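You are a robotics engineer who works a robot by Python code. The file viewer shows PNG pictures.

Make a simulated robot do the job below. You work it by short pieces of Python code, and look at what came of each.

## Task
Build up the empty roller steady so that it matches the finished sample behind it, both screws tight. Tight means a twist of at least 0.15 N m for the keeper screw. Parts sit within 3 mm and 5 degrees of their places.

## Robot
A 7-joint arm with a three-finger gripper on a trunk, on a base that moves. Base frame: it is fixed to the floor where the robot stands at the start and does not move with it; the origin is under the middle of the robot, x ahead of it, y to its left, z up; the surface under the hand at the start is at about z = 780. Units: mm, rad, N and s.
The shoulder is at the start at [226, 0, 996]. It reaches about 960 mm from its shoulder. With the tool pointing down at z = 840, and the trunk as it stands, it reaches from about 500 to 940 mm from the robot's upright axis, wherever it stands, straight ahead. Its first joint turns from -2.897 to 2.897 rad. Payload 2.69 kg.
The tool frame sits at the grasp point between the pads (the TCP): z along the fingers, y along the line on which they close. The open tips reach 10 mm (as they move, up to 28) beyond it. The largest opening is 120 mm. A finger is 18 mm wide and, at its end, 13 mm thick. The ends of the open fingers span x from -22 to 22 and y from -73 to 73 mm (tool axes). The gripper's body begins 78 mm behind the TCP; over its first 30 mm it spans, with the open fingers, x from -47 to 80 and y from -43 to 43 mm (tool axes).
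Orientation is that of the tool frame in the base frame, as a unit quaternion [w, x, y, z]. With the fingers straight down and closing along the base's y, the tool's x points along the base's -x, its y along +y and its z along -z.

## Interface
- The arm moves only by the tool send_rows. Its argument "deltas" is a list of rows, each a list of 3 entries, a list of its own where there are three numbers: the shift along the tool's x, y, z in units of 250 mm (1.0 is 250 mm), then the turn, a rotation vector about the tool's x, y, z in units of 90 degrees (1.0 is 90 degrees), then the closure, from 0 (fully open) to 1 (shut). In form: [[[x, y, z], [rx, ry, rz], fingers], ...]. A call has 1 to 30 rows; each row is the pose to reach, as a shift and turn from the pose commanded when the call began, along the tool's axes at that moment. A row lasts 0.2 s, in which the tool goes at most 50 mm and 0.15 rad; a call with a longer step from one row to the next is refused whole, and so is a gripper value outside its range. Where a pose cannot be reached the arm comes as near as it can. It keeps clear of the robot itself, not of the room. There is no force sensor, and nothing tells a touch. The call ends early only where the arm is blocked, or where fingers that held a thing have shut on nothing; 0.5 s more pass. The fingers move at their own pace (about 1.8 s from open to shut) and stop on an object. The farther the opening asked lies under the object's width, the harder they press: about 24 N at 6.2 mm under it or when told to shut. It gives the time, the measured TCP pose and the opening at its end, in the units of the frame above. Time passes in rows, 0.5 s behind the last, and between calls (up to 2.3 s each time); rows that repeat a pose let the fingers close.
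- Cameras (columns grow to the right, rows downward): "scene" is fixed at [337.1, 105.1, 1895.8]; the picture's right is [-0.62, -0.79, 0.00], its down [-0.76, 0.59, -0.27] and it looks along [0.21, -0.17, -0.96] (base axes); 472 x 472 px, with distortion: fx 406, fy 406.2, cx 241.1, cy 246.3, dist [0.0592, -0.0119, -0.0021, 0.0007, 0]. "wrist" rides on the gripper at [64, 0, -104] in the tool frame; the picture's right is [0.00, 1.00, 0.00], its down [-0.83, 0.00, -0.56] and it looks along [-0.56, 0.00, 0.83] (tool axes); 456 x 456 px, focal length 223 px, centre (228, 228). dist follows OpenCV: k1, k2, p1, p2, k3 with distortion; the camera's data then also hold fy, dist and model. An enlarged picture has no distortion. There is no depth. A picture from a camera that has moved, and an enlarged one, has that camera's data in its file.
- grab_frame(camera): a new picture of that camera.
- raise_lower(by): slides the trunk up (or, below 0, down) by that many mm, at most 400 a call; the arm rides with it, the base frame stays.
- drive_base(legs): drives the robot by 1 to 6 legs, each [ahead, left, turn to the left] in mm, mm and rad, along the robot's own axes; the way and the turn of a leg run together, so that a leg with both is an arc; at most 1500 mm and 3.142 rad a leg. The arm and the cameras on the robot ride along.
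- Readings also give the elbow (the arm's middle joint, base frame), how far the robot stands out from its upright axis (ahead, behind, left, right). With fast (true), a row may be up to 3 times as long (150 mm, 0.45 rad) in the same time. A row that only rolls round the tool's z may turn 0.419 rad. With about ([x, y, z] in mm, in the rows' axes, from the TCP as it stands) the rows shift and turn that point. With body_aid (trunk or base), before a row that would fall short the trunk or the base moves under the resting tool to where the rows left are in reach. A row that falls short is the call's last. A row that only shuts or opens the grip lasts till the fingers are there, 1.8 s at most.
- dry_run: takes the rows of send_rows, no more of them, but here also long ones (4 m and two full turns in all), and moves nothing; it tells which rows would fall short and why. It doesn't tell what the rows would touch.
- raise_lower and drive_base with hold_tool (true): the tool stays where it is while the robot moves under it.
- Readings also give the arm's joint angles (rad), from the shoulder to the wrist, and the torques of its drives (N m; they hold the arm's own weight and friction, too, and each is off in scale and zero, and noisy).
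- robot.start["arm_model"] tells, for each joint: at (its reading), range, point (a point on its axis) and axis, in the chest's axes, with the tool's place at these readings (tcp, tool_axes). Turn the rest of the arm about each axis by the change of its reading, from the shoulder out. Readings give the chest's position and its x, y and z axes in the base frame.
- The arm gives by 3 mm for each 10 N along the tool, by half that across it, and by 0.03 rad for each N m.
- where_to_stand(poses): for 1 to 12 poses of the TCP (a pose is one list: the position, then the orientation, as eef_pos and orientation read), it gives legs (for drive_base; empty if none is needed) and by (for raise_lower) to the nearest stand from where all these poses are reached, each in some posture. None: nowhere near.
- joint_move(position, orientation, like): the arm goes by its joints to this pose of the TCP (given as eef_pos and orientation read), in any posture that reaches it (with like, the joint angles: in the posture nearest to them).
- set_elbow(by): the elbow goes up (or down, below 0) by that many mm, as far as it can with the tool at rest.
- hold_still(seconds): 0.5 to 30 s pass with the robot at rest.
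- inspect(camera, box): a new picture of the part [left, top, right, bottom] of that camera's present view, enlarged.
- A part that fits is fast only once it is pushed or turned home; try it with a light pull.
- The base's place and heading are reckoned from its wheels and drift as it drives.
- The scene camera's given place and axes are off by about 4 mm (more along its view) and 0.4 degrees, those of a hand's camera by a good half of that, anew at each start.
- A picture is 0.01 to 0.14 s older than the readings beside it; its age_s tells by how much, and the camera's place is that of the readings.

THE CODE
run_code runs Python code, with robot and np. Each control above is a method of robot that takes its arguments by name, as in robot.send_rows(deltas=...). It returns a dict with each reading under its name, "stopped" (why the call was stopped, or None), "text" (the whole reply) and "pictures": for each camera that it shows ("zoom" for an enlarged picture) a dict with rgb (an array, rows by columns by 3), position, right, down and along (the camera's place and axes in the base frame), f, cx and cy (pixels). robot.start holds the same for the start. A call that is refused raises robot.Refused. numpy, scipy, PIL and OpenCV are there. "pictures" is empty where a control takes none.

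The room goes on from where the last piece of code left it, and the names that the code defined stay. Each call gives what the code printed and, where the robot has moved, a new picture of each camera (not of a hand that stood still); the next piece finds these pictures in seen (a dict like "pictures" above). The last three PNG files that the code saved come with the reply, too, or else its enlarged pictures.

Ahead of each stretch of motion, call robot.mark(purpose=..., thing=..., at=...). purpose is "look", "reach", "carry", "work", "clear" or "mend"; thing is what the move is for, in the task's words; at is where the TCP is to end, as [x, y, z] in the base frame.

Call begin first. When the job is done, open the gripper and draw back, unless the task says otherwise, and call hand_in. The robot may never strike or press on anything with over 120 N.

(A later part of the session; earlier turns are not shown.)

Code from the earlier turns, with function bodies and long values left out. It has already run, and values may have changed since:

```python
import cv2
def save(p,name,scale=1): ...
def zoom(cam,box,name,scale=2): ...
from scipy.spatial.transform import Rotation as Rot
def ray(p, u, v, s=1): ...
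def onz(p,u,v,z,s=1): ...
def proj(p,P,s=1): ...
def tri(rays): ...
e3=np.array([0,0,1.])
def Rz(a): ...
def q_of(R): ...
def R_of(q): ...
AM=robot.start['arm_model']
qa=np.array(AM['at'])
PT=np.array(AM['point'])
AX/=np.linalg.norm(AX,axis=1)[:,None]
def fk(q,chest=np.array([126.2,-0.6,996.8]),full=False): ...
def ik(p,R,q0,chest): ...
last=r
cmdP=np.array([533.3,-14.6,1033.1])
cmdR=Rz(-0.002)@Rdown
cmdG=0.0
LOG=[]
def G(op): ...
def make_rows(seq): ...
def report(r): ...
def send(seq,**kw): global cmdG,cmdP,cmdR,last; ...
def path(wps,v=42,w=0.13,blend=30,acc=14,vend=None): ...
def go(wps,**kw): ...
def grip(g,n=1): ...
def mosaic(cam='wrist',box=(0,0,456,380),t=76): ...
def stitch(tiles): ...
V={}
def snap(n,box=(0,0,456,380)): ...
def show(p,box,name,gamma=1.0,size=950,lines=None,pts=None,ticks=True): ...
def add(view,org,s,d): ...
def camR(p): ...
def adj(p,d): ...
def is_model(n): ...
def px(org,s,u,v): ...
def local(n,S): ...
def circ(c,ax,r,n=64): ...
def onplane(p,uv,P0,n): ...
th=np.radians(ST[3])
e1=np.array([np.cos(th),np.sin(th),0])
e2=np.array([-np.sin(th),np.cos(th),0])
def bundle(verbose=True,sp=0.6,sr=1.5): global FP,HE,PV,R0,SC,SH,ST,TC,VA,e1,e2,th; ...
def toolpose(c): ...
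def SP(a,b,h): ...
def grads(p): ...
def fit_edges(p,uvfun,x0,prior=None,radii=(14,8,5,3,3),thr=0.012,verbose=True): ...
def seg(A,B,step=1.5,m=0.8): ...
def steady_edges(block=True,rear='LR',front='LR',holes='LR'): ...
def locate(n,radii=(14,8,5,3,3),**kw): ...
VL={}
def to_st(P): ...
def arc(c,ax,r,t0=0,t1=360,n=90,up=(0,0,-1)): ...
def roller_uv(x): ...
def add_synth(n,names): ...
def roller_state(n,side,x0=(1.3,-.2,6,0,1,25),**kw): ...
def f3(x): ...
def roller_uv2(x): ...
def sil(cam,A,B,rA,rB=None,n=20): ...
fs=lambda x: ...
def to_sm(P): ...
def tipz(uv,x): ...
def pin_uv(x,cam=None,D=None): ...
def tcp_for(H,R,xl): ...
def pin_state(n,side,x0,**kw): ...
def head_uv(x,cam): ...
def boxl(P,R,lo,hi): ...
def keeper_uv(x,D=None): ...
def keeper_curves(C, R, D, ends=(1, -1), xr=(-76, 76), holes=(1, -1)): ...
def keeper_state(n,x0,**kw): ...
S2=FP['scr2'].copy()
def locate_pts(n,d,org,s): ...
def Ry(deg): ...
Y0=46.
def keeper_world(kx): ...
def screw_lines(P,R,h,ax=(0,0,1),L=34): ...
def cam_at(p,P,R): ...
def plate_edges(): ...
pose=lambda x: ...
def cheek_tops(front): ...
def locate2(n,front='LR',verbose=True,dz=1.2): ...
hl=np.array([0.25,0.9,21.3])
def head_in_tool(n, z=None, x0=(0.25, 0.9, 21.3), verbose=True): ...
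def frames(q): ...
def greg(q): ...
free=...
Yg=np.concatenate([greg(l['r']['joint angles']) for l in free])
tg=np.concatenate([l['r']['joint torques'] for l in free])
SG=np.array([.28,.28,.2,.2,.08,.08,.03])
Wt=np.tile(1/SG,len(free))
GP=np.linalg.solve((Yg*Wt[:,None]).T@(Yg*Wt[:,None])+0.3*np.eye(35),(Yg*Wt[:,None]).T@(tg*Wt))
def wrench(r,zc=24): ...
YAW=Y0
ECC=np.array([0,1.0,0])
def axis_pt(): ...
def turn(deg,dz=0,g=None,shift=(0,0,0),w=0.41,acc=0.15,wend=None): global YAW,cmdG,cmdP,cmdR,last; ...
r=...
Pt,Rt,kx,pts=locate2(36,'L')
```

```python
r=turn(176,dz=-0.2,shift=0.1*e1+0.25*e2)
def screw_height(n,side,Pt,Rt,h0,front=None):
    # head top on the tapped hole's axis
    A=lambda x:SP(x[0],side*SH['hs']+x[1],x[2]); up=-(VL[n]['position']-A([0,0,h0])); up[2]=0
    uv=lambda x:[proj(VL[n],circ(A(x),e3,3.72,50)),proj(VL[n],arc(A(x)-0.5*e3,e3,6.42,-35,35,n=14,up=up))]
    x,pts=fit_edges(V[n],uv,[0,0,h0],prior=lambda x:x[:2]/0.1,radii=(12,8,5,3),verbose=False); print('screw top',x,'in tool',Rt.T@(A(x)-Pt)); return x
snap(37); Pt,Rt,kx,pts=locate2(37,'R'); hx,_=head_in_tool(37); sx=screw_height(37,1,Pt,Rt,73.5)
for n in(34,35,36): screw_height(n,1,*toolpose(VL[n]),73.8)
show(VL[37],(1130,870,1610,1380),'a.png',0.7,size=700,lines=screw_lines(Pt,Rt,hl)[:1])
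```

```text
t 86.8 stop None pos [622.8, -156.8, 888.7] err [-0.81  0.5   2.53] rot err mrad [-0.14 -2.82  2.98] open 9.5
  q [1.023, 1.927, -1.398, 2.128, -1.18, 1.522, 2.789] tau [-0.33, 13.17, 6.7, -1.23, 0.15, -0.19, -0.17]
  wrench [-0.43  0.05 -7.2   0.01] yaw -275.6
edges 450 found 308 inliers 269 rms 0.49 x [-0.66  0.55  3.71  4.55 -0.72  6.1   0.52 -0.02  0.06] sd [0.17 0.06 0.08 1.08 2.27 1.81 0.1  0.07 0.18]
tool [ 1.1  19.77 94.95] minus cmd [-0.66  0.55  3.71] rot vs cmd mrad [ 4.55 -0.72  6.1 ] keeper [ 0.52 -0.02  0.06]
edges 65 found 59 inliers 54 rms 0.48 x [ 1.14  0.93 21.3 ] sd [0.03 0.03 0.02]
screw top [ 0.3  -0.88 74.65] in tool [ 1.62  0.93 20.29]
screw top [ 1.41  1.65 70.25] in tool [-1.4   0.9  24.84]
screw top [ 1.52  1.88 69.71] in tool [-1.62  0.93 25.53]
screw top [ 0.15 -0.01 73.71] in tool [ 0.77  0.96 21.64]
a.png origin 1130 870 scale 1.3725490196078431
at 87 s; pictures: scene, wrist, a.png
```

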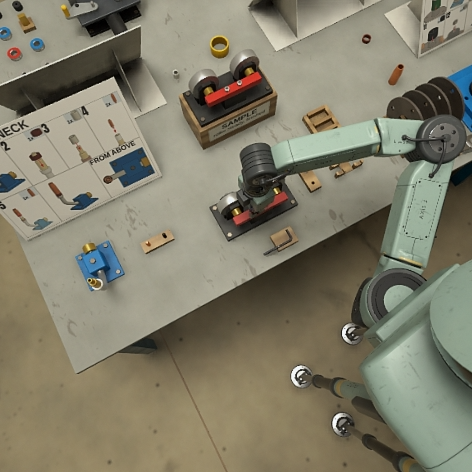

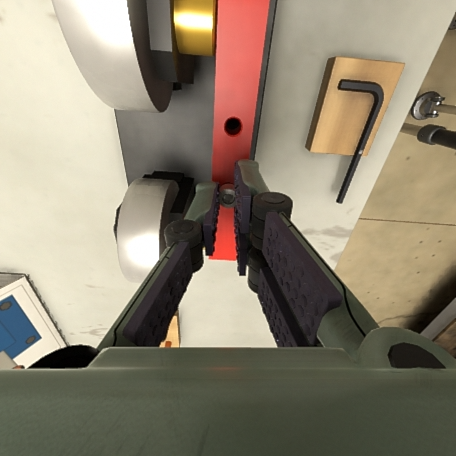

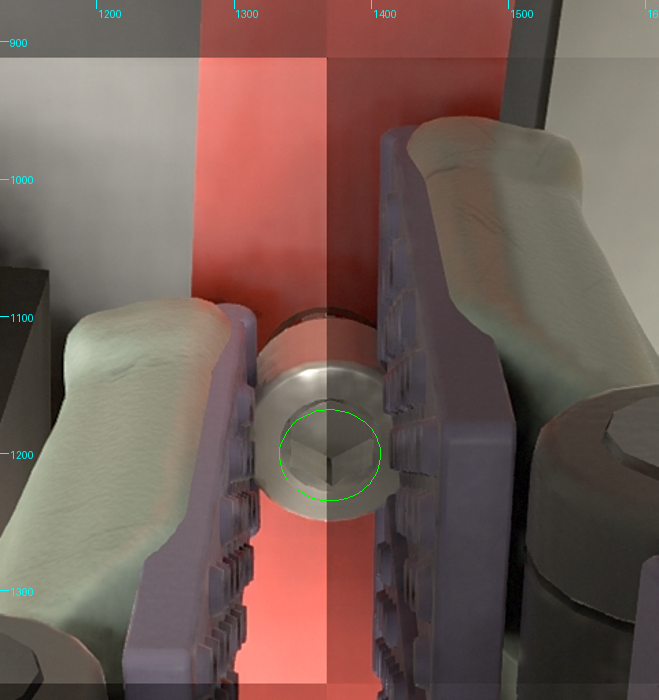

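```python
def screw_height(n,side,Pt,Rt,h0):
    yv=Rt[:,1].copy(); yv[2]=0; up=-Rt[:,0]
    A=lambda x:SP(0,side*SH['hs'],x[1])+x[0]*yv
    uv=lambda x:[proj(VL[n],circ(A(x),e3,3.72,50)),proj(VL[n],arc(A(x)-0.5*e3,e3,6.42,-35,35,n=14,up=up))]
    x,pts=fit_edges(V[n],uv,[0,h0],radii=(12,8,5,3),verbose=False); print('screw top h',round(x[1],2),'side',round(x[0],2),'n',len(pts),'in tool',Rt.T@(A(x)-Pt)); return x[1]
for n in(34,35,36,37): screw_height(n,1,*toolpose(VL[n]),73.8)
r=grip(G(16.5)); print(wrench(r))
r=turn(-324,dz=1.0)
snap(38); Pt,Rt,kx,pts=locate2(38,'R'); hs_=screw_height(38,1,Pt,Rt,73)
show(VL[38],(1130,870,1610,1380),'a.png',0.7,size=700)
```

```text
screw top h 74.2 side -0.23 n 51 in tool [ 0.73  0.89 20.88]
screw top h 74.09 side -0.19 n 50 in tool [ 0.75  0.91 21.12]
screw top h 73.71 side 0.17 n 57 in tool [ 0.79  0.97 21.64]
screw top h 72.88 side -0.24 n 50 in tool [ 0.72  0.91 22.07]
t 87.5 stop None pos [623.3, -156.6, 885.1] err [-0.31  0.7  -1.07] rot err mrad [-0.14 -2.82  2.98] open 16.8
  q [1.025, 1.923, -1.403, 2.133, -1.187, 1.517, 2.793] tau [-0.05, 14.39, 9.27, -2.67, 0.11, -0.13, -0.23]
[-0.14 -0.34  0.89 -0.04]
t 91.1 stop None pos [622.7, -157.6, 886.6] err [-0.67  0.26 -0.57] rot err mrad [1.   2.64 2.06] open 16.8
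  q [0.969, 1.689, -1.281, 2.129, -1.309, 1.749, -2.791] tau [-0.56, 15.03, 9.08, -1.12, 0.01, -0.12, -0.14]
  wrench [ 0.01 -0.22 -0.71  0.04] yaw 48.39999999999998
edges 450 found 357 inliers 336 rms 0.41 x [-0.59  0.28  0.23  0.44  0.36  2.03  0.59 -0.05 -0.1 ] sd [0.11 0.05 0.07 0.89 1.44 1.05 0.07 0.04 0.1 ]
tool [ 1.06 18.92 92.47] minus cmd [-0.59  0.28  0.23] rot vs cmd mrad [0.44 0.36 2.03] keeper [ 0.59 -0.05 -0.1 ]
screw top h 73.11 side -0.24 n 54 in tool [ 0.44  0.73 19.36]
a.png origin 1130 870 scale 1.3725490196078431
at 91 s; pictures: scene, wrist, a.png
```

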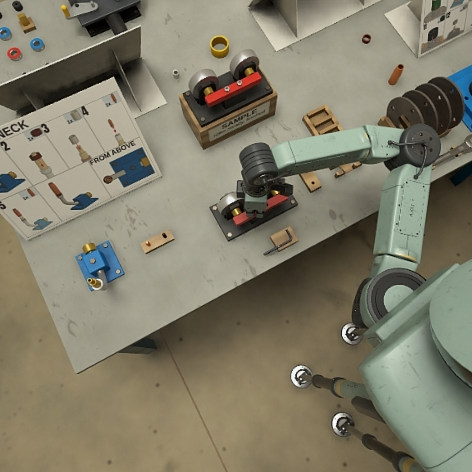

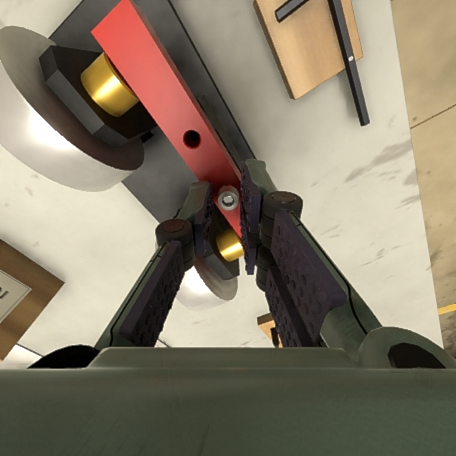

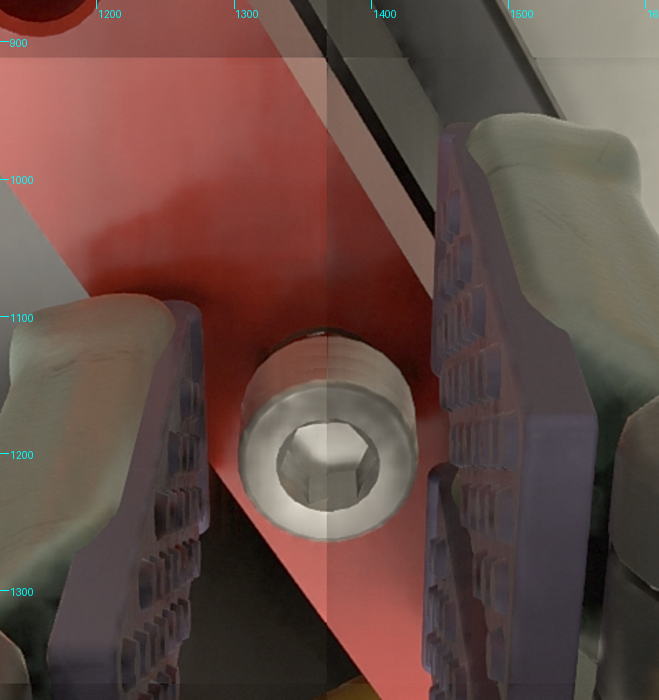

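```python
N=38
def look(side,h0,front='R',img=None):
    global N,Pt,Rt,kx
    N+=1; snap(N,(0,0,456,304)); Pt,Rt,kx,pts=locate2(N,front,verbose=False,dz=0.6); h=screw_height(N,side,Pt,Rt,h0); V[N].pop('_g',None)
    if img: show(VL[N],(1180,1000,1560,1380),img,0.7,size=500)
    return h
for k in V: 
    if isinstance(V[k],dict): V[k].pop('_g',None)
for k in VL: VL[k].pop('_g',None)
r=grip(1.0); print(wrench(r))
r=turn(324,dz=-1.12)
hs_=look(1,72,img='a.png')
```

```text
t 91.9 stop None pos [622.8, -157.5, 886.4] err [-0.57  0.36 -0.77] rot err mrad [2.01 5.29 2.06] open 11.7
  q [0.969, 1.689, -1.281, 2.129, -1.309, 1.749, -2.791] tau [-0.17, 14.82, 9.3, -1.2, 0.19, 0.08, -0.19]
[-0.64 -0.91  0.2  -0.  ]
t 95.5 stop None pos [622.2, -157.0, 884.5] err [-1.41  0.3  -1.55] rot err mrad [-2.96 -2.69 -5.5 ] open 11.3
  q [1.03, 1.957, -1.421, 2.135, -1.169, 1.487, 2.789] tau [0.36, 14.75, 9.03, -2.71, 0.36, 0.5, -0.19]
  wrench [-1.68 -2.34  2.42  0.  ] yaw -275.6
tool [ 0.87 19.67 91.19] minus cmd [-0.9   0.48  0.08] rot vs cmd mrad [ 3.1  -1.12  0.21] keeper [ 0.51 -0.03  0.15]
screw top h 71.94 side -0.24 n 48 in tool [ 0.6   0.69 19.25]
a.png origin 1180 1000 scale 1.3157894736842106
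at 95 s; pictures: scene, wrist, a.png
```

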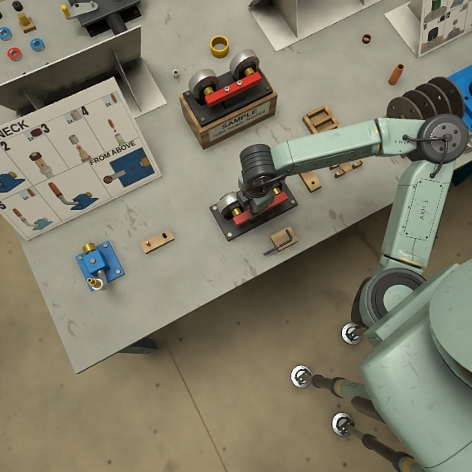

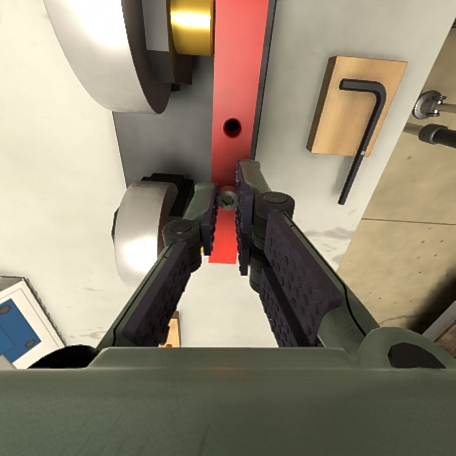

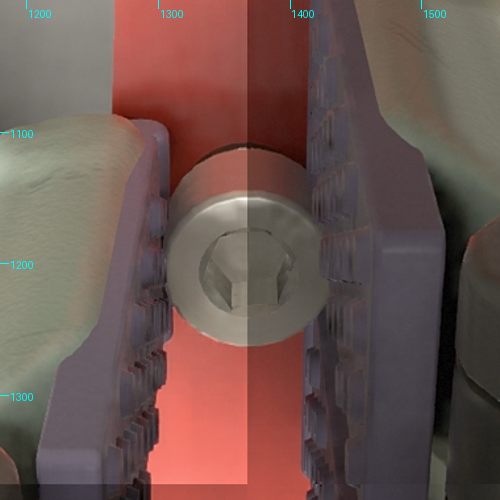

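```python
for i,up in enumerate((0.5,0.6,0.8)):
    r=grip(G(16.5))
    r=turn(-324,dz=up,shift=(0.15*e1+0.25*e2) if i==0 else (0,0,0))
    r=grip(1.0)
    r=turn(324,dz=-1.12)
    hprev=hs_; hs_=look(1,hs_-1.12,img='a.png')
    if r['stopped'] or abs(hprev-hs_-1.12)>0.5 or np.abs(wrench(r)[:3]).max()>10: break
```

```text
t 96.0 stop None pos [622.9, -157.7, 884.7] err [-0.71 -0.4  -1.35] rot err mrad [-0.14 -2.82  0.15] open 16.3
  q [1.031, 1.957, -1.417, 2.135, -1.168, 1.491, 2.78] tau [-0.68, 13.9, 8.81, -2.66, 0.06, -0.14, -0.25]
t 99.6 stop None pos [623.1, -157.1, 885.9] err [-0.46  0.54 -0.65] rot err mrad [3.65 1.64 2.06] open 16.3
  q [0.965, 1.67, -1.269, 2.129, -1.319, 1.766, -2.787] tau [-0.83, 15.32, 9.22, -1.35, 0.06, -0.17, -0.15]
  wrench [ 0.02 -0.02 -0.07  0.03] yaw 48.39999999999998
t 100.4 stop None pos [622.6, -157.2, 885.9] err [-0.96  0.44 -0.65] rot err mrad [3.65 1.64 2.06] open 10.1
  q [0.965, 1.67, -1.269, 2.131, -1.319, 1.766, -2.787] tau [-0.16, 15.59, 9.3, -1.79, -0.2, -0.07, -0.18]
t 104.0 stop None pos [622.8, -156.2, 886.4] err [-1.    0.88  0.97] rot err mrad [-0.14 -2.83 -1.33] open 9.7
  q [1.025, 1.927, -1.4, 2.133, -1.185, 1.517, 2.796] tau [-0.33, 13.61, 7.88, -1.42, 0.29, -0.11, -0.22]
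  wrench [-1.09 -0.1  -3.58 -0.04] yaw -275.6
tool [ 1.01 19.76 92.65] minus cmd [-0.94  0.33  2.15] rot vs cmd mrad [ 4.03 -4.4   1.44] keeper [ 0.54 -0.02  0.02]
screw top h 70.71 side -0.23 n 60 in tool [ 0.72  0.91 21.93]
a.png origin 1180 1000 scale 1.3157894736842106
t 104.6 stop None pos [621.5, -156.8, 884.9] err [-2.3   0.28 -0.53] rot err mrad [-1.62 -4.17 -6.98] open 17.0
  q [1.026, 1.927, -1.403, 2.136, -1.187, 1.515, 2.801] tau [-0.19, 13.48, 9.29, -2.4, -0.01, -0.25, -0.24]
t 108.1 stop None pos [621.4, -157.3, 885.8] err [-2.16  0.34 -0.23] rot err mrad [4.65 4.28 2.06] open 17.0
  q [0.972, 1.695, -1.285, 2.133, -1.306, 1.74, -2.791] tau [-0.97, 15.65, 9.67, -1.61, 0.13, -0.09, -0.16]
  wrench [-0.24 -0.22  1.57  0.02] yaw 48.39999999999998
t 108.9 stop None pos [622.6, -158.0, 885.9] err [-0.96 -0.36 -0.13] rot err mrad [3.65 1.64 0.24] open 11.0
  q [0.972, 1.695, -1.285, 2.131, -1.307, 1.74, -2.791] tau [-1.08, 15.18, 9.14, -0.56, 0.51, -0.28, -0.13]
t 112.5 stop None pos [623.6, -156.7, 885.6] err [-0.2   0.38  0.69] rot err mrad [ 1.48  1.34 -2.67] open 11.0
  q [1.028, 1.963, -1.428, 2.129, -1.162, 1.48, 2.779] tau [-0.36, 13.96, 8.81, -2.72, 0.12, -0.41, -0.19]
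  wrench [ 0.16  0.71 -0.89  0.  ] yaw -275.6
tool [ 1.19 19.67 91.28] minus cmd [-0.78  0.21  1.3 ] rot vs cmd mrad [ 3.7  -0.28  2.45] keeper [ 0.52 -0.05  0.14]
screw top h 69.64 side -0.31 n 47 in tool [ 0.59  0.92 21.64]
a.png origin 1180 1000 scale 1.3157894736842106
t 113.0 stop None pos [623.7, -156.7, 885.6] err [-0.1   0.38  0.69] rot err mrad [ 1.48  1.34 -2.67] open 16.0
  q [1.028, 1.965, -1.428, 2.129, -1.162, 1.48, 2.779] tau [-0.46, 13.35, 8.88, -2.52, 0.03, -0.19, -0.24]
t 116.6 stop None pos [622.9, -156.8, 884.5] err [-0.66  0.84 -1.21] rot err mrad [6.29 0.64 4.71] open 16.0
  q [0.967, 1.669, -1.274, 2.133, -1.323, 1.761, -2.787] tau [-1.02, 15.62, 9.41, -1.48, 0.05, -0.17, -0.14]
  wrench [0.08 0.01 0.65 0.04] yaw 48.39999999999998
t 117.4 stop None pos [622.9, -156.5, 884.6] err [-0.66  1.14 -1.11] rot err mrad [ 4.47 -0.18 -6.06] open 11.1
  q [0.965, 1.67, -1.274, 2.133, -1.321, 1.761, -2.779] tau [-0.08, 14.92, 9.43, -1.66, -0.11, -0.01, -0.25]
t 121.0 stop None pos [623.5, -156.2, 883.5] err [-0.3   0.88 -1.09] rot err mrad [-2.96 -2.69 -4.16] open 9.5
  q [1.021, 1.922, -1.407, 2.135, -1.192, 1.517, 2.801] tau [-0.36, 14.17, 8.82, -2.03, 0.23, -0.21, -0.22]
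  wrench [-0.65  0.16 -0.81 -0.03] yaw -275.6
tool [ 1.   19.8  90.65] minus cmd [-0.95  0.37  0.99] rot vs cmd mrad [ 1.21 -4.16 -0.1 ] keeper [ 0.5  -0.04  0.1 ]
screw top h 68.47 side -0.23 n 50 in tool [ 0.7   0.91 22.17]
a.png origin 1180 1000 scale 1.3157894736842106
at 121 s; pictures: scene, wrist, a.png
```

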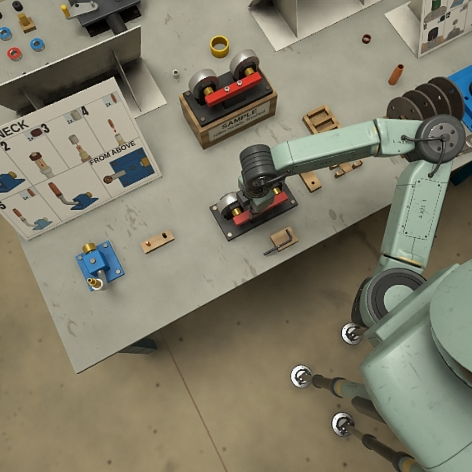

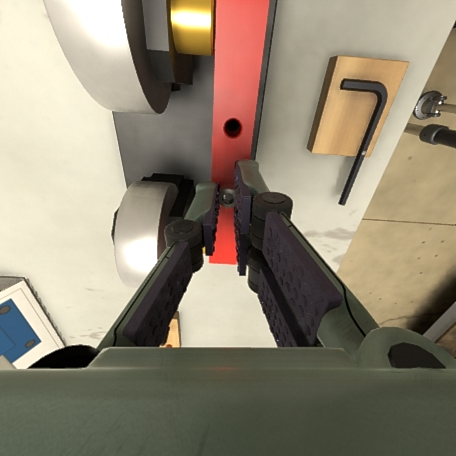

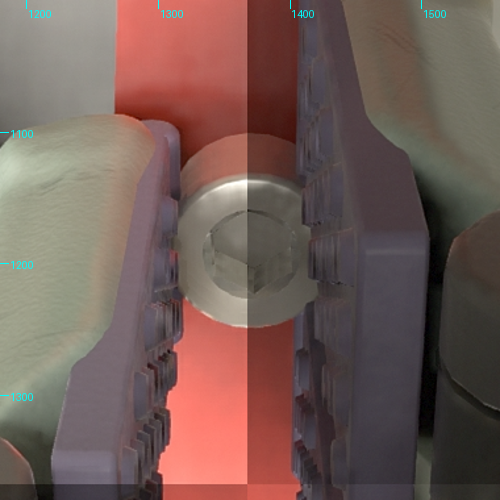

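```python
AX1=axis_pt().copy(); print(to_st(AX1))
robot.mark(purpose='clear',thing='keeper screw',at=cmdP.tolist())
r=grip(G(18))
Rs=Ry(-120); Ts=tcp_for(S2,Rs,[0.3,0.6,20.0])
robot.mark(purpose='reach',thing='second keeper screw',at=Ts.tolist())
r=go([(cmdP+45*e3,Ry(-262),G(22)),(Ts+92*e3+15*e2-10*e1,Ry(-145),G(24)),(Ts+16*e3,Rs,G(24))],blend=[16,30],vend=9,acc=12,w=0.145,v=40); YAW=-120
snap(50)
show(V[50],(900,750,1850,1700),'a.png',0.8,size=950,pts=[proj(cam_at(V[50],cmdP,cmdR),FP[k])[0] for k in FP if k[:2] in('sb','sc')])
print({k:(proj(cam_at(V[50],cmdP,cmdR),FP[k])[0]-[900,750]).round() for k in FP if k[:2] in('sb','sc')})
zz=zoom('scene',[215,165,295,245],'b.png',1.8)
```

```text
[ 0.99 19.52 89.66]
t 121.5 stop None pos [623.4, -156.2, 883.4] err [-0.4   0.88 -1.19] rot err mrad [-2.96 -2.69 -4.16] open 18.2
  q [1.021, 1.922, -1.407, 2.135, -1.192, 1.517, 2.803] tau [-0.6, 13.78, 9.02, -2.42, 0.01, -0.14, -0.23]
t 126.4 stop None pos [637.6, -366.1, 850.5] err [-0.78  1.46 -0.19] rot err mrad [ 2.73 -0.73 -4.44] open 25.0
  q [1.407, 1.688, -1.405, 2.009, -1.395, 1.669, -0.428] tau [-0.44, 16.2, 9.91, -0.82, 0.05, -0.17, -0.25]
a.png origin 900 750 scale 1.0
{'sb_flb': array([ -6., 313.]), 'sb_flt': array([-43., 360.]), 'sb_frb': array([126., 536.]), 'sb_frt': array([101., 592.]), 'sb_rlb': array([576.,  95.]), 'sb_rlt': array([581., 125.]), 'sb_rrb': array([652., 354.]), 'sb_rrt': array([668., 408.]), 'scr1': array([141., 504.]), 'scr2': array([467., 391.])}
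at 126 s; pictures: scene, wrist, a.png, b.png
```

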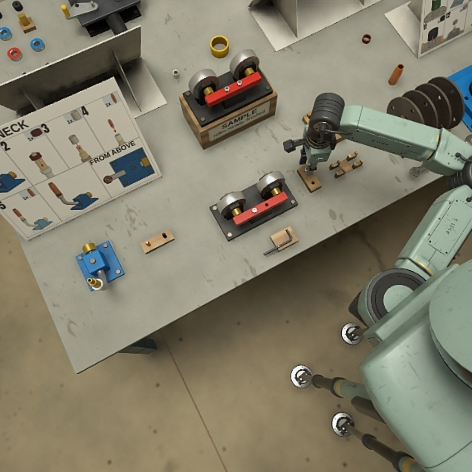

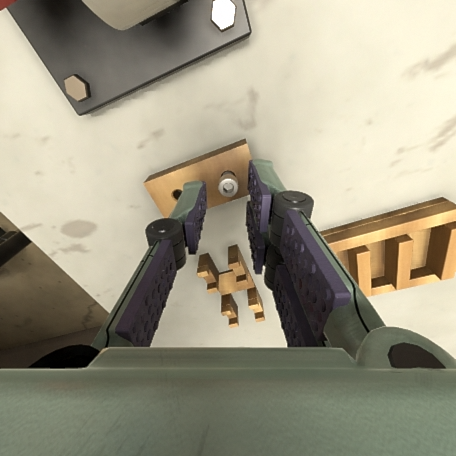

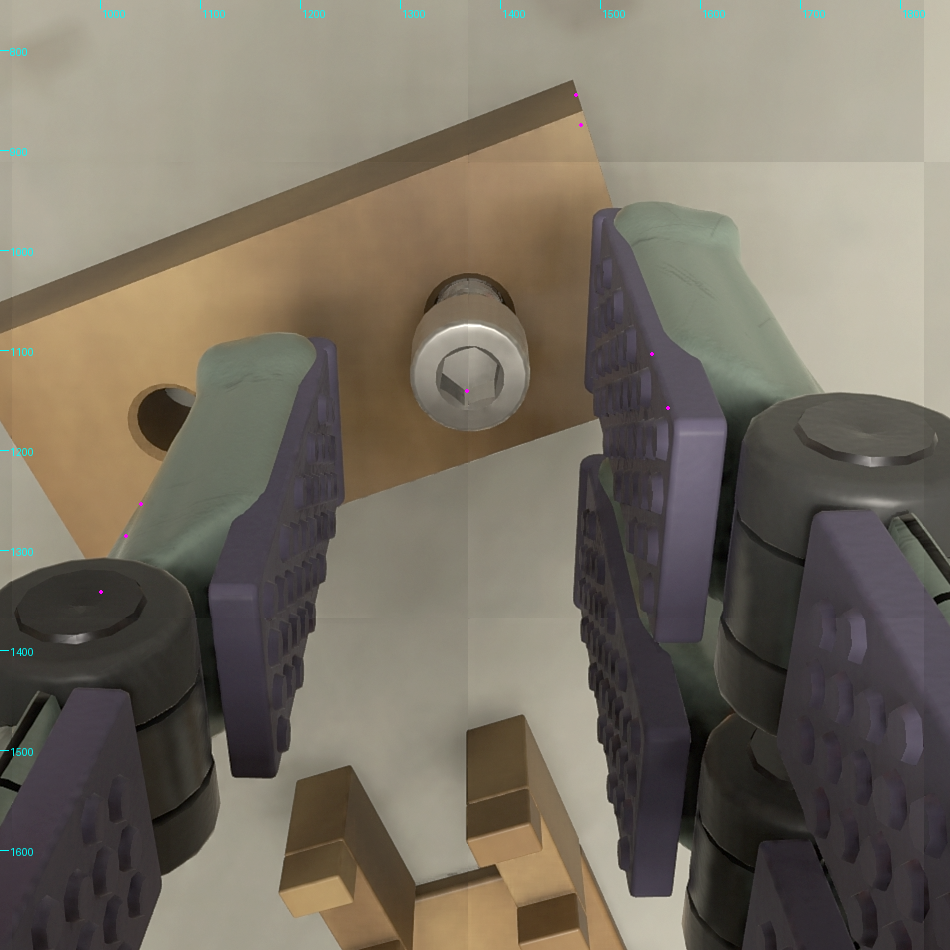

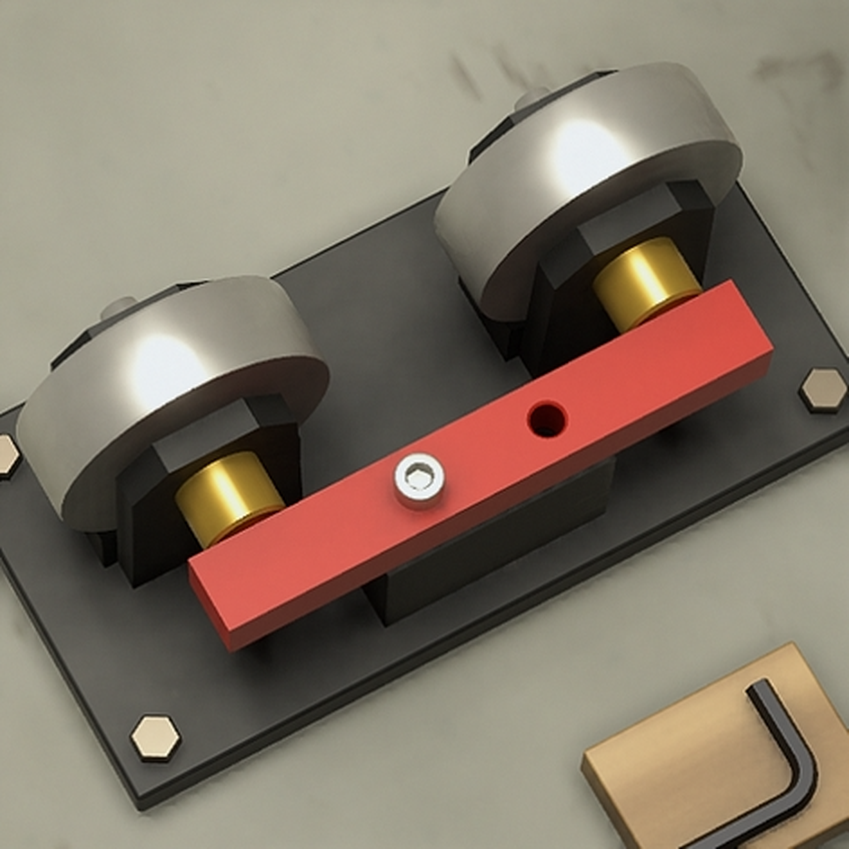

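```python
p=V[50]; pose=lambda x:(p['cmdP']+x[:3],Rot.from_rotvec(x[3:6]/1000).as_matrix()@p['cmdR'])
E=[seg(FP['sb_flt'],FP['sb_rlt']),seg(FP['sb_flb'],FP['sb_rlb']),seg(FP['sb_flt'],FP['sb_frt']),seg(FP['sb_rlt'],FP['sb_rrt']),seg(FP['sb_frt'],FP['sb_rrt']),circ(S2,e3,3.72,50)]
x1,p1=fit_edges(p,lambda x:[proj(cam_at(p,*pose(np.r_[x[:3],0,0,x[3]])),e) for e in E],np.r_[cmdR@[-1.4,-.3,0],0],radii=(10,6,4,3))
Pt,Rt=pose(np.r_[x1[:3],0,0,x1[3]]); sl=Rt.T@(S2-Pt); hx,_=head_in_tool(50,x0=sl); print(sl,hx)
d=cmdR@(hx-np.array([0.4,0.7,19.0]))
r=go([(cmdP+d,cmdR,G(20))],v=8,acc=7,vend=4)
r=grip(1.0)
snap(51,(152,152,304,304)); hx,_=head_in_tool(51,x0=(0.4,0.7,19.3))
if 9<r['opening']<13:
    Y0=44.; Tp=tcp_for(SP(0.3,-SH['hs'],60+34+4),Ry(Y0),[0.3,0.8,19.3])
    robot.mark(purpose='carry',thing='second keeper screw',at=(Tp-24*e3).tolist())
    r=go([(cmdP+28*e3,Ry(-112),1.0),(cmdP+88*e3-15*e1+15*e2,Ry(-70),1.0),(Tp-8*e1-25*e2+16*e3,Ry(Y0-8),1.0),(Tp,Ry(Y0),1.0)],v=38,w=0.145,acc=11,vend=8,blend=[8,35,12]); YAW=Y0
    snap(52); Pt,Rt,kx,pts=locate2(52,'R')
    hole=SP(kx[0]+SH['hs']*kx[2]/100,-SH['hs']+kx[1],59.9); print('hole in tool',Rt.T@(hole-Pt)); hx,_=head_in_tool(52,x0=(0.4,0.7,19.3))
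    show(VL[52],(1230,970,1510,1280),'a.png',0.7,size=930,lines=screw_lines(Pt,Rt,hx)+[circ(hole,e3,5.35)])
```

```text
edges 257 found 224 inliers 198 rms 0.58 x [-0.99 -1.36 -0.16 -4.79] sd [0.04 0.04 0.09 0.75]
edges 65 found 61 inliers 59 rms 0.48 x [ 1.89  0.83 35.84] sd [0.03 0.03 0.02]
[ 1.97  0.77 35.84] [ 1.89  0.83 35.84]
t 127.3 stop None pos [638.6, -365.7, 833.0] err [-0.64  0.63 -0.85] rot err mrad [0.   0.   1.76] open 21.1
  q [1.405, 1.669, -1.436, 2.016, -1.424, 1.649, -0.424] tau [-0.24, 16.18, 10.15, -0.29, -0.01, -0.27, -0.17]
t 128.1 stop None pos [638.6, -365.7, 833.0] err [-0.64  0.63 -0.85] rot err mrad [0.   0.   1.76] open 11.6
  q [1.405, 1.669, -1.436, 2.016, -1.424, 1.649, -0.424] tau [-0.53, 16.13, 10.1, -0.65, 0.06, -0.2, -0.18]
edges 65 found 61 inliers 56 rms 0.69 x [ 0.81  0.6  19.3 ] sd [0.04 0.03 0.02]
t 133.1 stop None pos [614.5, -193.5, 912.1] err [-1.93  1.77 -0.13] rot err mrad [-1.86 -0.75 -0.99] open 11.6
  q [1.077, 1.744, -1.23, 2.133, -1.237, 1.759, -2.796] tau [-0.06, 14.33, 9.22, -1.81, 0.02, -0.26, -0.21]
edges 450 found 287 inliers 257 rms 0.42 x [-1.24  1.55  0.99  0.13 -0.55 -0.96  0.6  -0.09 -0.01] sd [0.14 0.11 0.09 1.56 1.96 1.26 0.08 0.04 0.12]
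tool [ -0.36 -17.98 118.29] minus cmd [-1.24  1.55  0.99] rot vs cmd mrad [ 0.13 -0.55 -0.96] keeper [ 0.6  -0.09 -0.01]
hole in tool [ 0.41 -1.45 58.39]
edges 65 found 63 inliers 54 rms 0.73 x [ 0.78  0.54 19.3 ] sd [0.04 0.04 0.02]
a.png origin 1230 970 scale 3.0
at 133 s; pictures: scene, wrist, a.png
```

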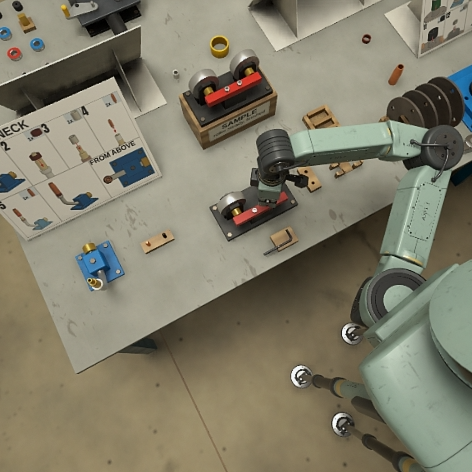

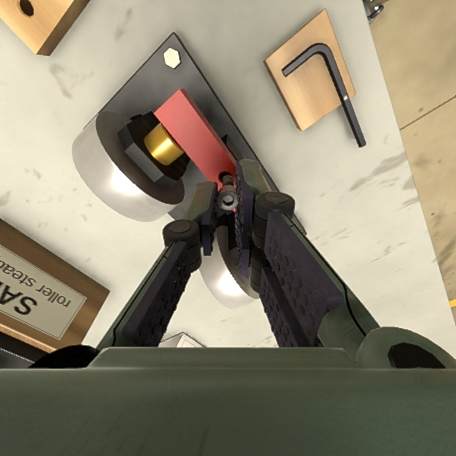

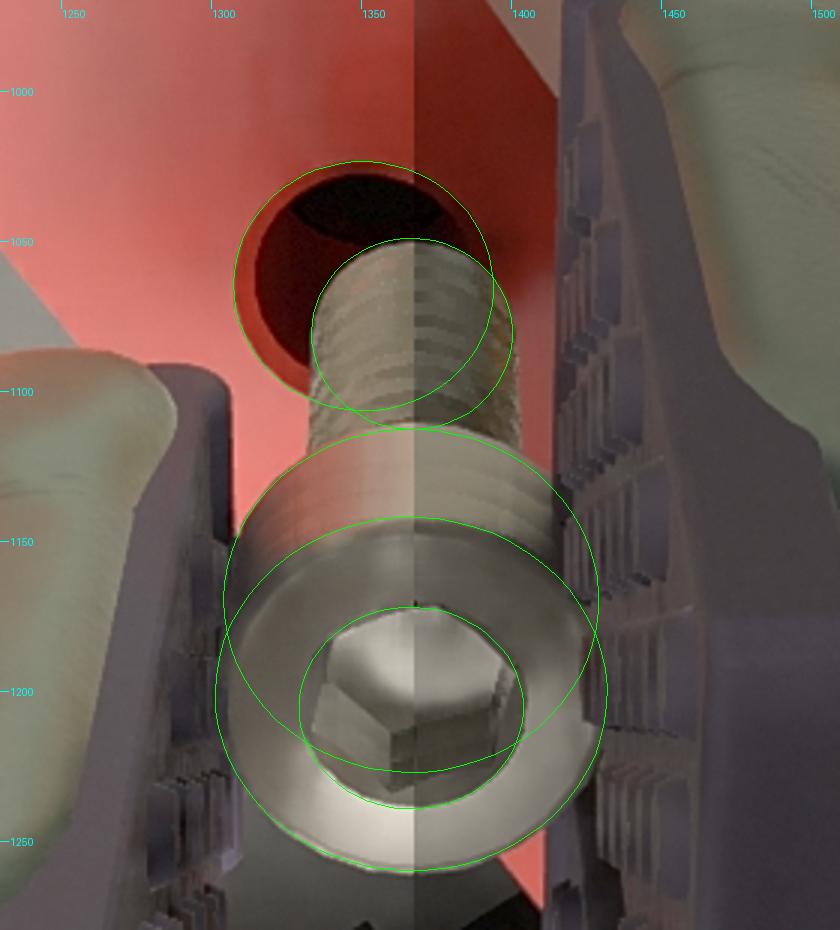

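```python
hl=np.array([0.7,0.55,19.4]); ECC=np.array([0.1,0.8,0])
dl=Rt.T@(hole-Pt)-hl; d=cmdR@np.r_[dl[:2],0]-0.15*e1
P=cmdP.copy(); h0=to_st(Pt)[2]
r=send([(P+d-1.5*e3,cmdR,1.),(P+d-5*e3,cmdR,1.),(P+d-10*e3,cmdR,1.)]); w_=wrench(r); print(w_)
snap(53); Pt,Rt,kx,pts=locate2(53,'R'); hx,_=head_in_tool(53,x0=hl); hc=to_st(Pt+Rt@hl); print('head',hc)
if w_[2]>-3 and np.linalg.norm(hx-hl)<0.5:
    d2=(0.1-hc[0])*e1+(-SH['hs']-hc[1])*e2+(72.6-hc[2])*e3
    r=go([(cmdP+d2,cmdR,1.)],v=5,acc=5,vend=1.5); w_=wrench(r); print(w_)
    N=53; hs_=look(-1,74,img='a.png')
```

```text
t 134.1 stop None pos [616.3, -194.2, 901.9] err [-1.58  2.29 -0.33] rot err mrad [-0.75  1.85  0.87] open 11.6
  q [1.082, 1.73, -1.251, 2.14, -1.262, 1.749, -2.8] tau [-0.78, 14.85, 9.13, -1.92, 0.05, -0.16, -0.16]
[ 0.06 -0.01  0.04  0.02]
edges 450 found 294 inliers 240 rms 0.53 x [-0.71  0.84  0.33 -4.31 -0.4  -3.46  0.74 -0.06 -0.3 ] sd [0.11 0.08 0.08 1.11 1.84 1.4  0.09 0.05 0.14]
tool [  1.91 -19.54 107.63] minus cmd [-0.71  0.84  0.33] rot vs cmd mrad [-4.31 -0.4  -3.46] keeper [ 0.74 -0.06 -0.3 ]
edges 65 found 63 inliers 54 rms 0.75 x [ 0.75  0.59 19.4 ] sd [0.04 0.04 0.02]
head [  1.08 -19.85  88.23]
t 135.3 stop None pos [616.7, -195.0, 886.9] err [-0.35  0.55  0.3 ] rot err mrad [0.   0.   0.87] open 11.6
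  q [1.084, 1.71, -1.279, 2.157, -1.292, 1.73, -2.794] tau [0.62, 13.78, 7.85, -0.52, 0.26, 0.5, -0.23]
[-1.65 -2.36 -3.34 -0.05]
tool [  1.21 -18.62  92.67] minus cmd [-0.42  0.93  1.  ] rot vs cmd mrad [ -4.26 -12.68  -4.54] keeper [ 0.74  0.05 -0.08]
screw top h 74.03 side -0.35 n 50 in tool [ 1.2   0.58 18.63]
a.png origin 1180 1000 scale 1.3157894736842106
at 135 s; pictures: scene, wrist, a.png
```

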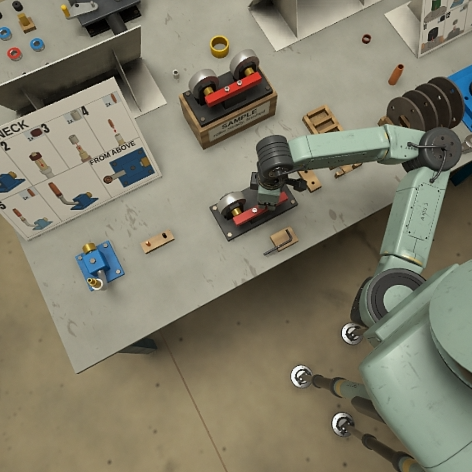

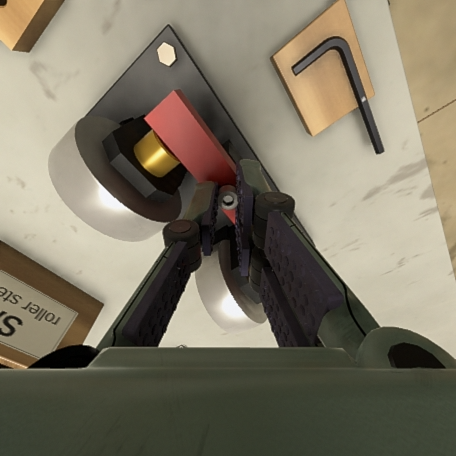

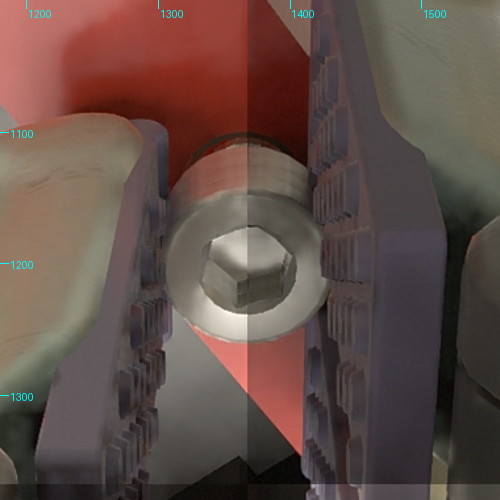

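```python
robot.mark(purpose='work',thing='second keeper screw',at=(cmdP-3*e3).tolist())
r=turn(324,dz=-1.3,shift=0.25*e1+0.35*e2,w=0.35)
hs_=look(-1,73,img='a.png')
```

```text
t 139.3 stop None pos [615.8, -193.8, 885.5] err [-1.73  0.98  0.2 ] rot err mrad [ 1.04 -4.35 -6.79] open 11.6
  q [1.14, 1.932, -1.391, 2.159, -1.175, 1.51, 2.791] tau [-0.6, 12.95, 8.14, -2.38, 0.05, 0.0, -0.13]
  wrench [-0.2  -0.41 -2.48  0.05] yaw -280.0
tool [  0.72 -18.38  92.09] minus cmd [-1.35  0.48  1.72] rot vs cmd mrad [ 5.06 -6.87 -5.82] keeper [ 0.6  -0.08 -0.02]
screw top h 73.01 side -0.24 n 54 in tool [ 0.82  0.59 19.07]
a.png origin 1180 1000 scale 1.3157894736842106
at 139 s; pictures: scene, wrist, a.png
```

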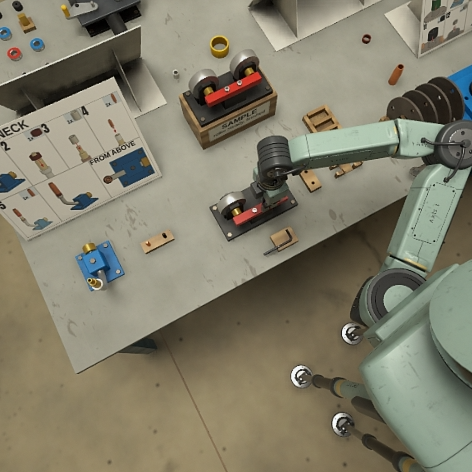

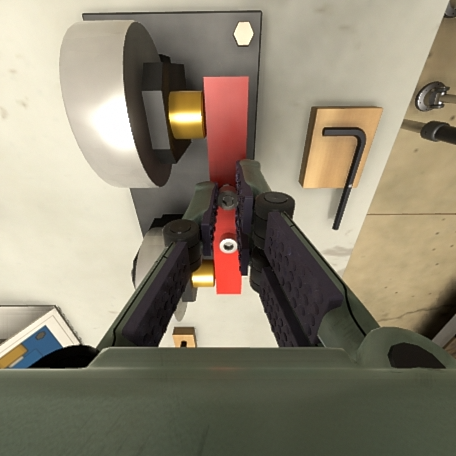

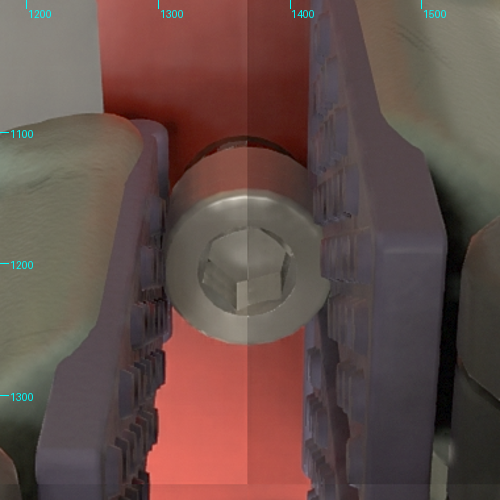

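```python
for i,up in enumerate((1.1,0.0,0.3,1.1)):
    r=grip(G(16.5))
    r=turn(-324,dz=up)
    if r['stopped'] or np.abs(wrench(r)[:3]).max()>5: break
    r=grip(1.0)
    r=turn(324,dz=-1.12)
    hprev=hs_; hs_=look(-1,hs_-1.12,img='a.png')
    if r['stopped'] or abs(hprev-hs_-1.12)>0.55 or np.abs(wrench(r)[:3]).max()>10: break
```

```text
t 139.9 stop None pos [615.4, -194.7, 884.9] err [-2.13  0.08 -0.4 ] rot err mrad [ 4.1  -1.78 -8.07] open 17.1
  q [1.14, 1.93, -1.395, 2.161, -1.176, 1.508, 2.791] tau [-0.21, 13.42, 8.78, -2.91, -0.04, -0.1, -0.22]
t 143.6 stop None pos [615.7, -195.0, 886.1] err [-1.65  0.24 -0.3 ] rot err mrad [ 2.96  3.35 -5.45] open 17.1
  q [1.08, 1.691, -1.272, 2.157, -1.299, 1.747, -2.789] tau [-0.79, 15.23, 9.01, -1.61, 0.07, -0.09, -0.14]
  wrench [-0.06 -0.3  -0.03  0.04] yaw 44.0
t 144.3 stop None pos [615.7, -194.9, 885.9] err [-1.65  0.34 -0.5 ] rot err mrad [ 4.81  4.1  -5.45] open 11.5
  q [1.08, 1.691, -1.272, 2.155, -1.299, 1.747, -2.789] tau [-0.09, 14.61, 9.33, -1.59, -0.04, -0.05, -0.19]
t 147.9 stop None pos [615.6, -193.3, 884.5] err [-1.93  1.48 -0.78] rot err mrad [ 0.    0.   -2.43] open 11.5
  q [1.143, 1.97, -1.417, 2.161, -1.155, 1.471, 2.772] tau [-0.54, 13.7, 8.98, -2.64, 0.26, -0.51, -0.19]
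  wrench [-0.21  1.24 -0.28 -0.  ] yaw -280.0
tool [  0.83 -18.4   91.33] minus cmd [-1.24  0.44  0.97] rot vs cmd mrad [ 1.9  -2.27 -0.73] keeper [ 0.56 -0.09 -0.04]
screw top h 71.98 side -0.24 n 53 in tool [ 0.72  0.62 19.34]
a.png origin 1180 1000 scale 1.3157894736842106
t 148.4 stop None pos [615.6, -193.2, 884.5] err [-1.93  1.58 -0.78] rot err mrad [ 0.    0.   -2.43] open 16.9
  q [1.143, 1.97, -1.417, 2.161, -1.155, 1.471, 2.772] tau [-0.36, 13.51, 8.85, -2.76, 0.03, -0.11, -0.24]
t 152.2 stop None pos [616.7, -194.2, 885.4] err [-0.65  1.04  0.12] rot err mrad [3.71 1.5  0.87] open 16.9
  q [1.072, 1.665, -1.262, 2.155, -1.316, 1.77, -2.789] tau [-0.04, 14.47, 8.94, -1.03, 0.02, -0.25, -0.14]
  wrench [ 0.1   0.06 -1.21  0.05] yaw 44.0
t 153.0 stop None pos [614.7, -194.4, 885.3] err [-2.65  0.84  0.02] rot err mrad [6.31 0.39 0.87] open 11.6
  q [1.072, 1.663, -1.264, 2.157, -1.314, 1.768, -2.787] tau [0.37, 15.0, 9.37, -2.13, -0.44, 0.21, -0.23]
t 156.7 stop None pos [615.6, -193.1, 883.0] err [-1.93  1.68 -1.16] rot err mrad [ 0.    0.   -1.15] open 11.2
  q [1.136, 1.925, -1.398, 2.162, -1.183, 1.51, 2.789] tau [1.13, 14.04, 9.51, -3.4, -0.5, 0.24, -0.17]
  wrench [ 1.41 -2.36  2.18  0.02] yaw -280.0
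tool [  0.9  -18.21  89.47] minus cmd [-1.15  0.62  0.24] rot vs cmd mrad [ 2.18 -0.96 -0.47] keeper [ 0.56 -0.1  -0.06]
screw top h 70.86 side -0.2 n 60 in tool [ 0.91  0.7  18.61]
a.png origin 1180 1000 scale 1.3157894736842106
t 157.3 stop None pos [615.6, -195.0, 884.5] err [-1.93 -0.22  0.34] rot err mrad [ 2.82 -0.25  0.38] open 16.6
  q [1.14, 1.923, -1.396, 2.161, -1.182, 1.51, 2.784] tau [-0.86, 14.21, 8.66, -2.54, 0.07, -0.18, -0.24]
t 161.1 stop None pos [616.5, -194.6, 883.8] err [-0.85  0.64 -0.66] rot err mrad [-0.75  1.85 -3.59] open 16.6
  q [1.077, 1.691, -1.278, 2.155, -1.304, 1.745, -2.789] tau [-0.39, 14.61, 9.49, -1.3, 0.15, -0.08, -0.26]
  wrench [-0.37 -0.3   0.68 -0.07] yaw 44.0
t 161.8 stop None pos [616.0, -194.6, 883.7] err [-1.35  0.64 -0.76] rot err mrad [ 1.46  7.06 -1.74] open 11.1
  q [1.077, 1.689, -1.278, 2.154, -1.302, 1.747, -2.791] tau [-0.51, 14.58, 9.61, -2.12, -0.27, -0.39, -0.22]
t 165.4 stop None pos [616.1, -194.5, 883.1] err [-1.43  0.28 -0.24] rot err mrad [ 1.53  1.29 -5.25] open 11.1
  q [1.143, 1.972, -1.422, 2.161, -1.157, 1.468, 2.775] tau [-0.23, 13.79, 8.96, -2.71, 0.1, -0.47, -0.19]
  wrench [ 0.25  0.86 -0.32 -0.  ] yaw -280.0
tool [  0.98 -18.27  89.38] minus cmd [-1.07  0.54  0.97] rot vs cmd mrad [ 0.26 -0.64 -4.89] keeper [ 0.5  -0.13 -0.04]
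screw top h 69.84 side -0.17 n 56 in tool [ 0.81  0.81 19.55]
a.png origin 1180 1000 scale 1.3157894736842106
t 165.9 stop None pos [616.2, -194.3, 883.2] err [-1.33  0.48 -0.14] rot err mrad [ 1.29 -1.53  0.38] open 16.8
  q [1.143, 1.972, -1.422, 2.161, -1.157, 1.468, 2.772] tau [-0.37, 13.93, 8.86, -2.74, 0.11, -0.18, -0.17]
t 169.5 stop None pos [617.2, -196.4, 885.0] err [-0.15 -1.16  0.56] rot err mrad [3.71 1.5  0.87] open 16.8
  q [1.073, 1.66, -1.264, 2.157, -1.318, 1.772, -2.789] tau [-0.94, 14.56, 9.46, -1.37, 0.07, -0.1, -0.17]
  wrench [-0.08 -0.07  0.49  0.01] yaw 44.0
t 170.2 stop None pos [617.1, -195.9, 885.4] err [-0.25 -0.66  0.96] rot err mrad [2.96 3.35 2.72] open 9.7
  q [1.073, 1.66, -1.262, 2.157, -1.318, 1.772, -2.789] tau [0.25, 14.63, 8.92, -1.68, -0.15, 0.09, -0.23]
t 173.8 stop None pos [616.7, -194.7, 884.5] err [-0.83  0.08  1.18] rot err mrad [ 1.29 -1.53 -5.25] open 9.7
  q [1.134, 1.915, -1.391, 2.161, -1.189, 1.522, 2.796] tau [0.01, 13.89, 7.9, -2.3, 0.01, -0.22, -0.18]
  wrench [ 0.33 -0.19 -2.99  0.01] yaw -280.0
tool [  1.04 -18.39  90.47] minus cmd [-1.03  0.42  2.08] rot vs cmd mrad [ 2.82 -4.34 -1.  ] keeper [ 0.53 -0.1  -0.  ]
screw top h 68.51 side -0.23 n 54 in tool [ 0.76  0.88 21.96]
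a.png origin 1180 1000 scale 1.3157894736842106
at 174 s; pictures: scene, wrist, a.png
```

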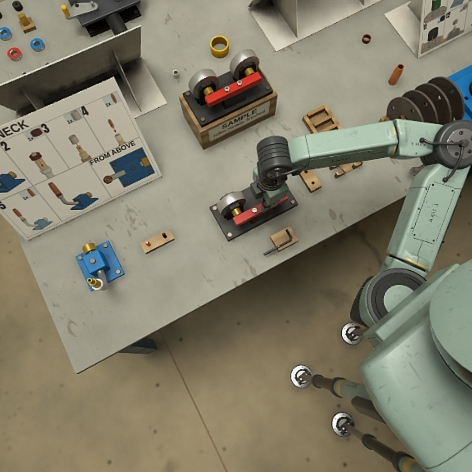

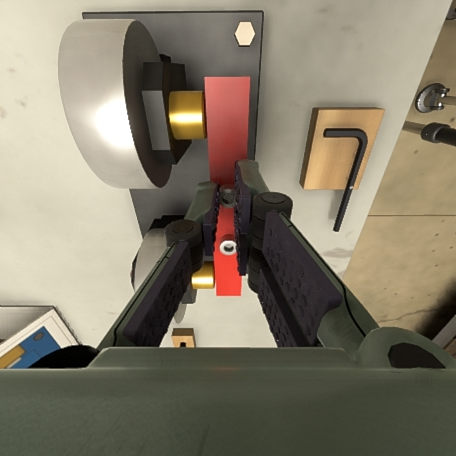

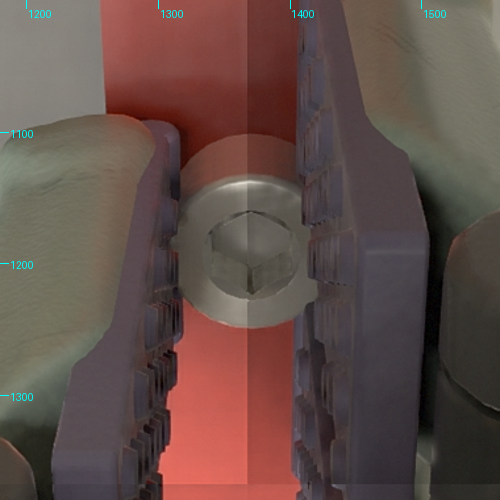

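```python
def hex_angle(n,hx):
    """angle of the socket's corners in the hand frame, mod 60"""
    gx,gy=grads(V[n]); best=[]
    for a in np.arange(0,60,1.):
        sc=0
        for k in range(6):
            t0,t1=np.radians(a+60*k),np.radians(a+60*k+60); A=hx+[3.52*np.cos(t0),3.52*np.sin(t0),0.4]; B=hx+[3.52*np.cos(t1),3.52*np.sin(t1),0.4]
            U=proj(TC,A+np.outer(np.linspace(.15,.85,9),B-A)).astype(np.float32); t=U[-1]-U[0]; t/=np.linalg.norm(t); nn=np.array([-t[1],t[0]],np.float32)
            S=U[:,None]+np.arange(-2,2.1,.5,dtype=np.float32)[None,:,None]*nn
            g=(cv2.remap(gx,S[...,0],S[...,1],1)*nn[0]+cv2.remap(gy,S[...,0],S[...,1],1)*nn[1]).mean(2); sc+=np.abs(g.mean(0)).max()
        best.append(sc)
    V[n].pop('_g',None); return int(np.argmax(best))
r=grip(G(16.5))
r=turn(-324,dz=0.0)
r=grip(1.0); print(wrench(r))
hs_=look(-1,68.5,img='a.png'); print('hex',hex_angle(N,head_in_tool(N,x0=(.7,.8,20.5),verbose=False)[0]))
r=turn(160,dz=-0.2,wend=0.1)
hs_=look(-1,68,front='L',img='b.png'); print('hex',hex_angle(N,head_in_tool(N,x0=(.7,.8,21),verbose=False)[0]))
```

```text
t 174.7 stop None pos [618.1, -195.0, 885.3] err [ 0.57 -0.22  1.98] rot err mrad [ 0.    0.   -1.15] open 16.9
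  q [1.133, 1.915, -1.393, 2.161, -1.19, 1.522, 2.794] tau [-0.1, 13.33, 8.67, -2.3, -0.02, -0.24, -0.23]
t 178.3 stop None pos [616.6, -193.8, 883.1] err [-0.75  1.44 -0.22] rot err mrad [1.11 2.6  0.87] open 16.9
  q [1.08, 1.7, -1.286, 2.159, -1.302, 1.731, -2.796] tau [-0.71, 15.26, 9.46, -1.08, 0.18, -0.1, -0.16]
  wrench [-0.7  -0.13  1.01  0.02] yaw 44.0
t 179.1 stop None pos [616.6, -193.8, 883.1] err [-0.75  1.44 -0.22] rot err mrad [1.85 0.75 0.87] open 11.2
  q [1.08, 1.7, -1.286, 2.157, -1.3, 1.731, -2.794] tau [-0.68, 15.04, 9.29, -1.34, 0.31, -0.2, -0.21]
[-0.77  0.21  0.57 -0.02]
tool [  1.77 -18.28  88.63] minus cmd [-0.12  0.86  0.24] rot vs cmd mrad [-0.04 -1.45 -1.29] keeper [ 0.61 -0.07 -0.03]
screw top h 68.68 side -0.26 n 50 in tool [ 1.7   0.72 19.95]
a.png origin 1180 1000 scale 1.3157894736842106
hex 19
t 181.5 stop None pos [614.6, -194.6, 882.7] err [-1.36 -0.12 -0.42] rot err mrad [ 5.51 -1.27 -2.57] open 10.8
  q [1.133, 1.874, -1.374, 2.168, -1.21, 1.552, -0.052] tau [0.09, 14.72, 9.48, -3.79, -0.56, 0.06, -0.15]
  wrench [ 1.99 -1.69  2.    0.04] yaw -116.0
tool [ -0.77 -18.83  88.66] minus cmd [-1.32 -0.02  0.47] rot vs cmd mrad [-0.16 -0.68  1.62] keeper [ 0.78 -0.81  0.37]
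screw top h 66.17 side 0.26 n 51 in tool [-0.01  1.05 22.49]
b.png origin 1180 1000 scale 1.3157894736842106
hex 24
at 182 s; pictures: scene, wrist, a.png, b.png
```

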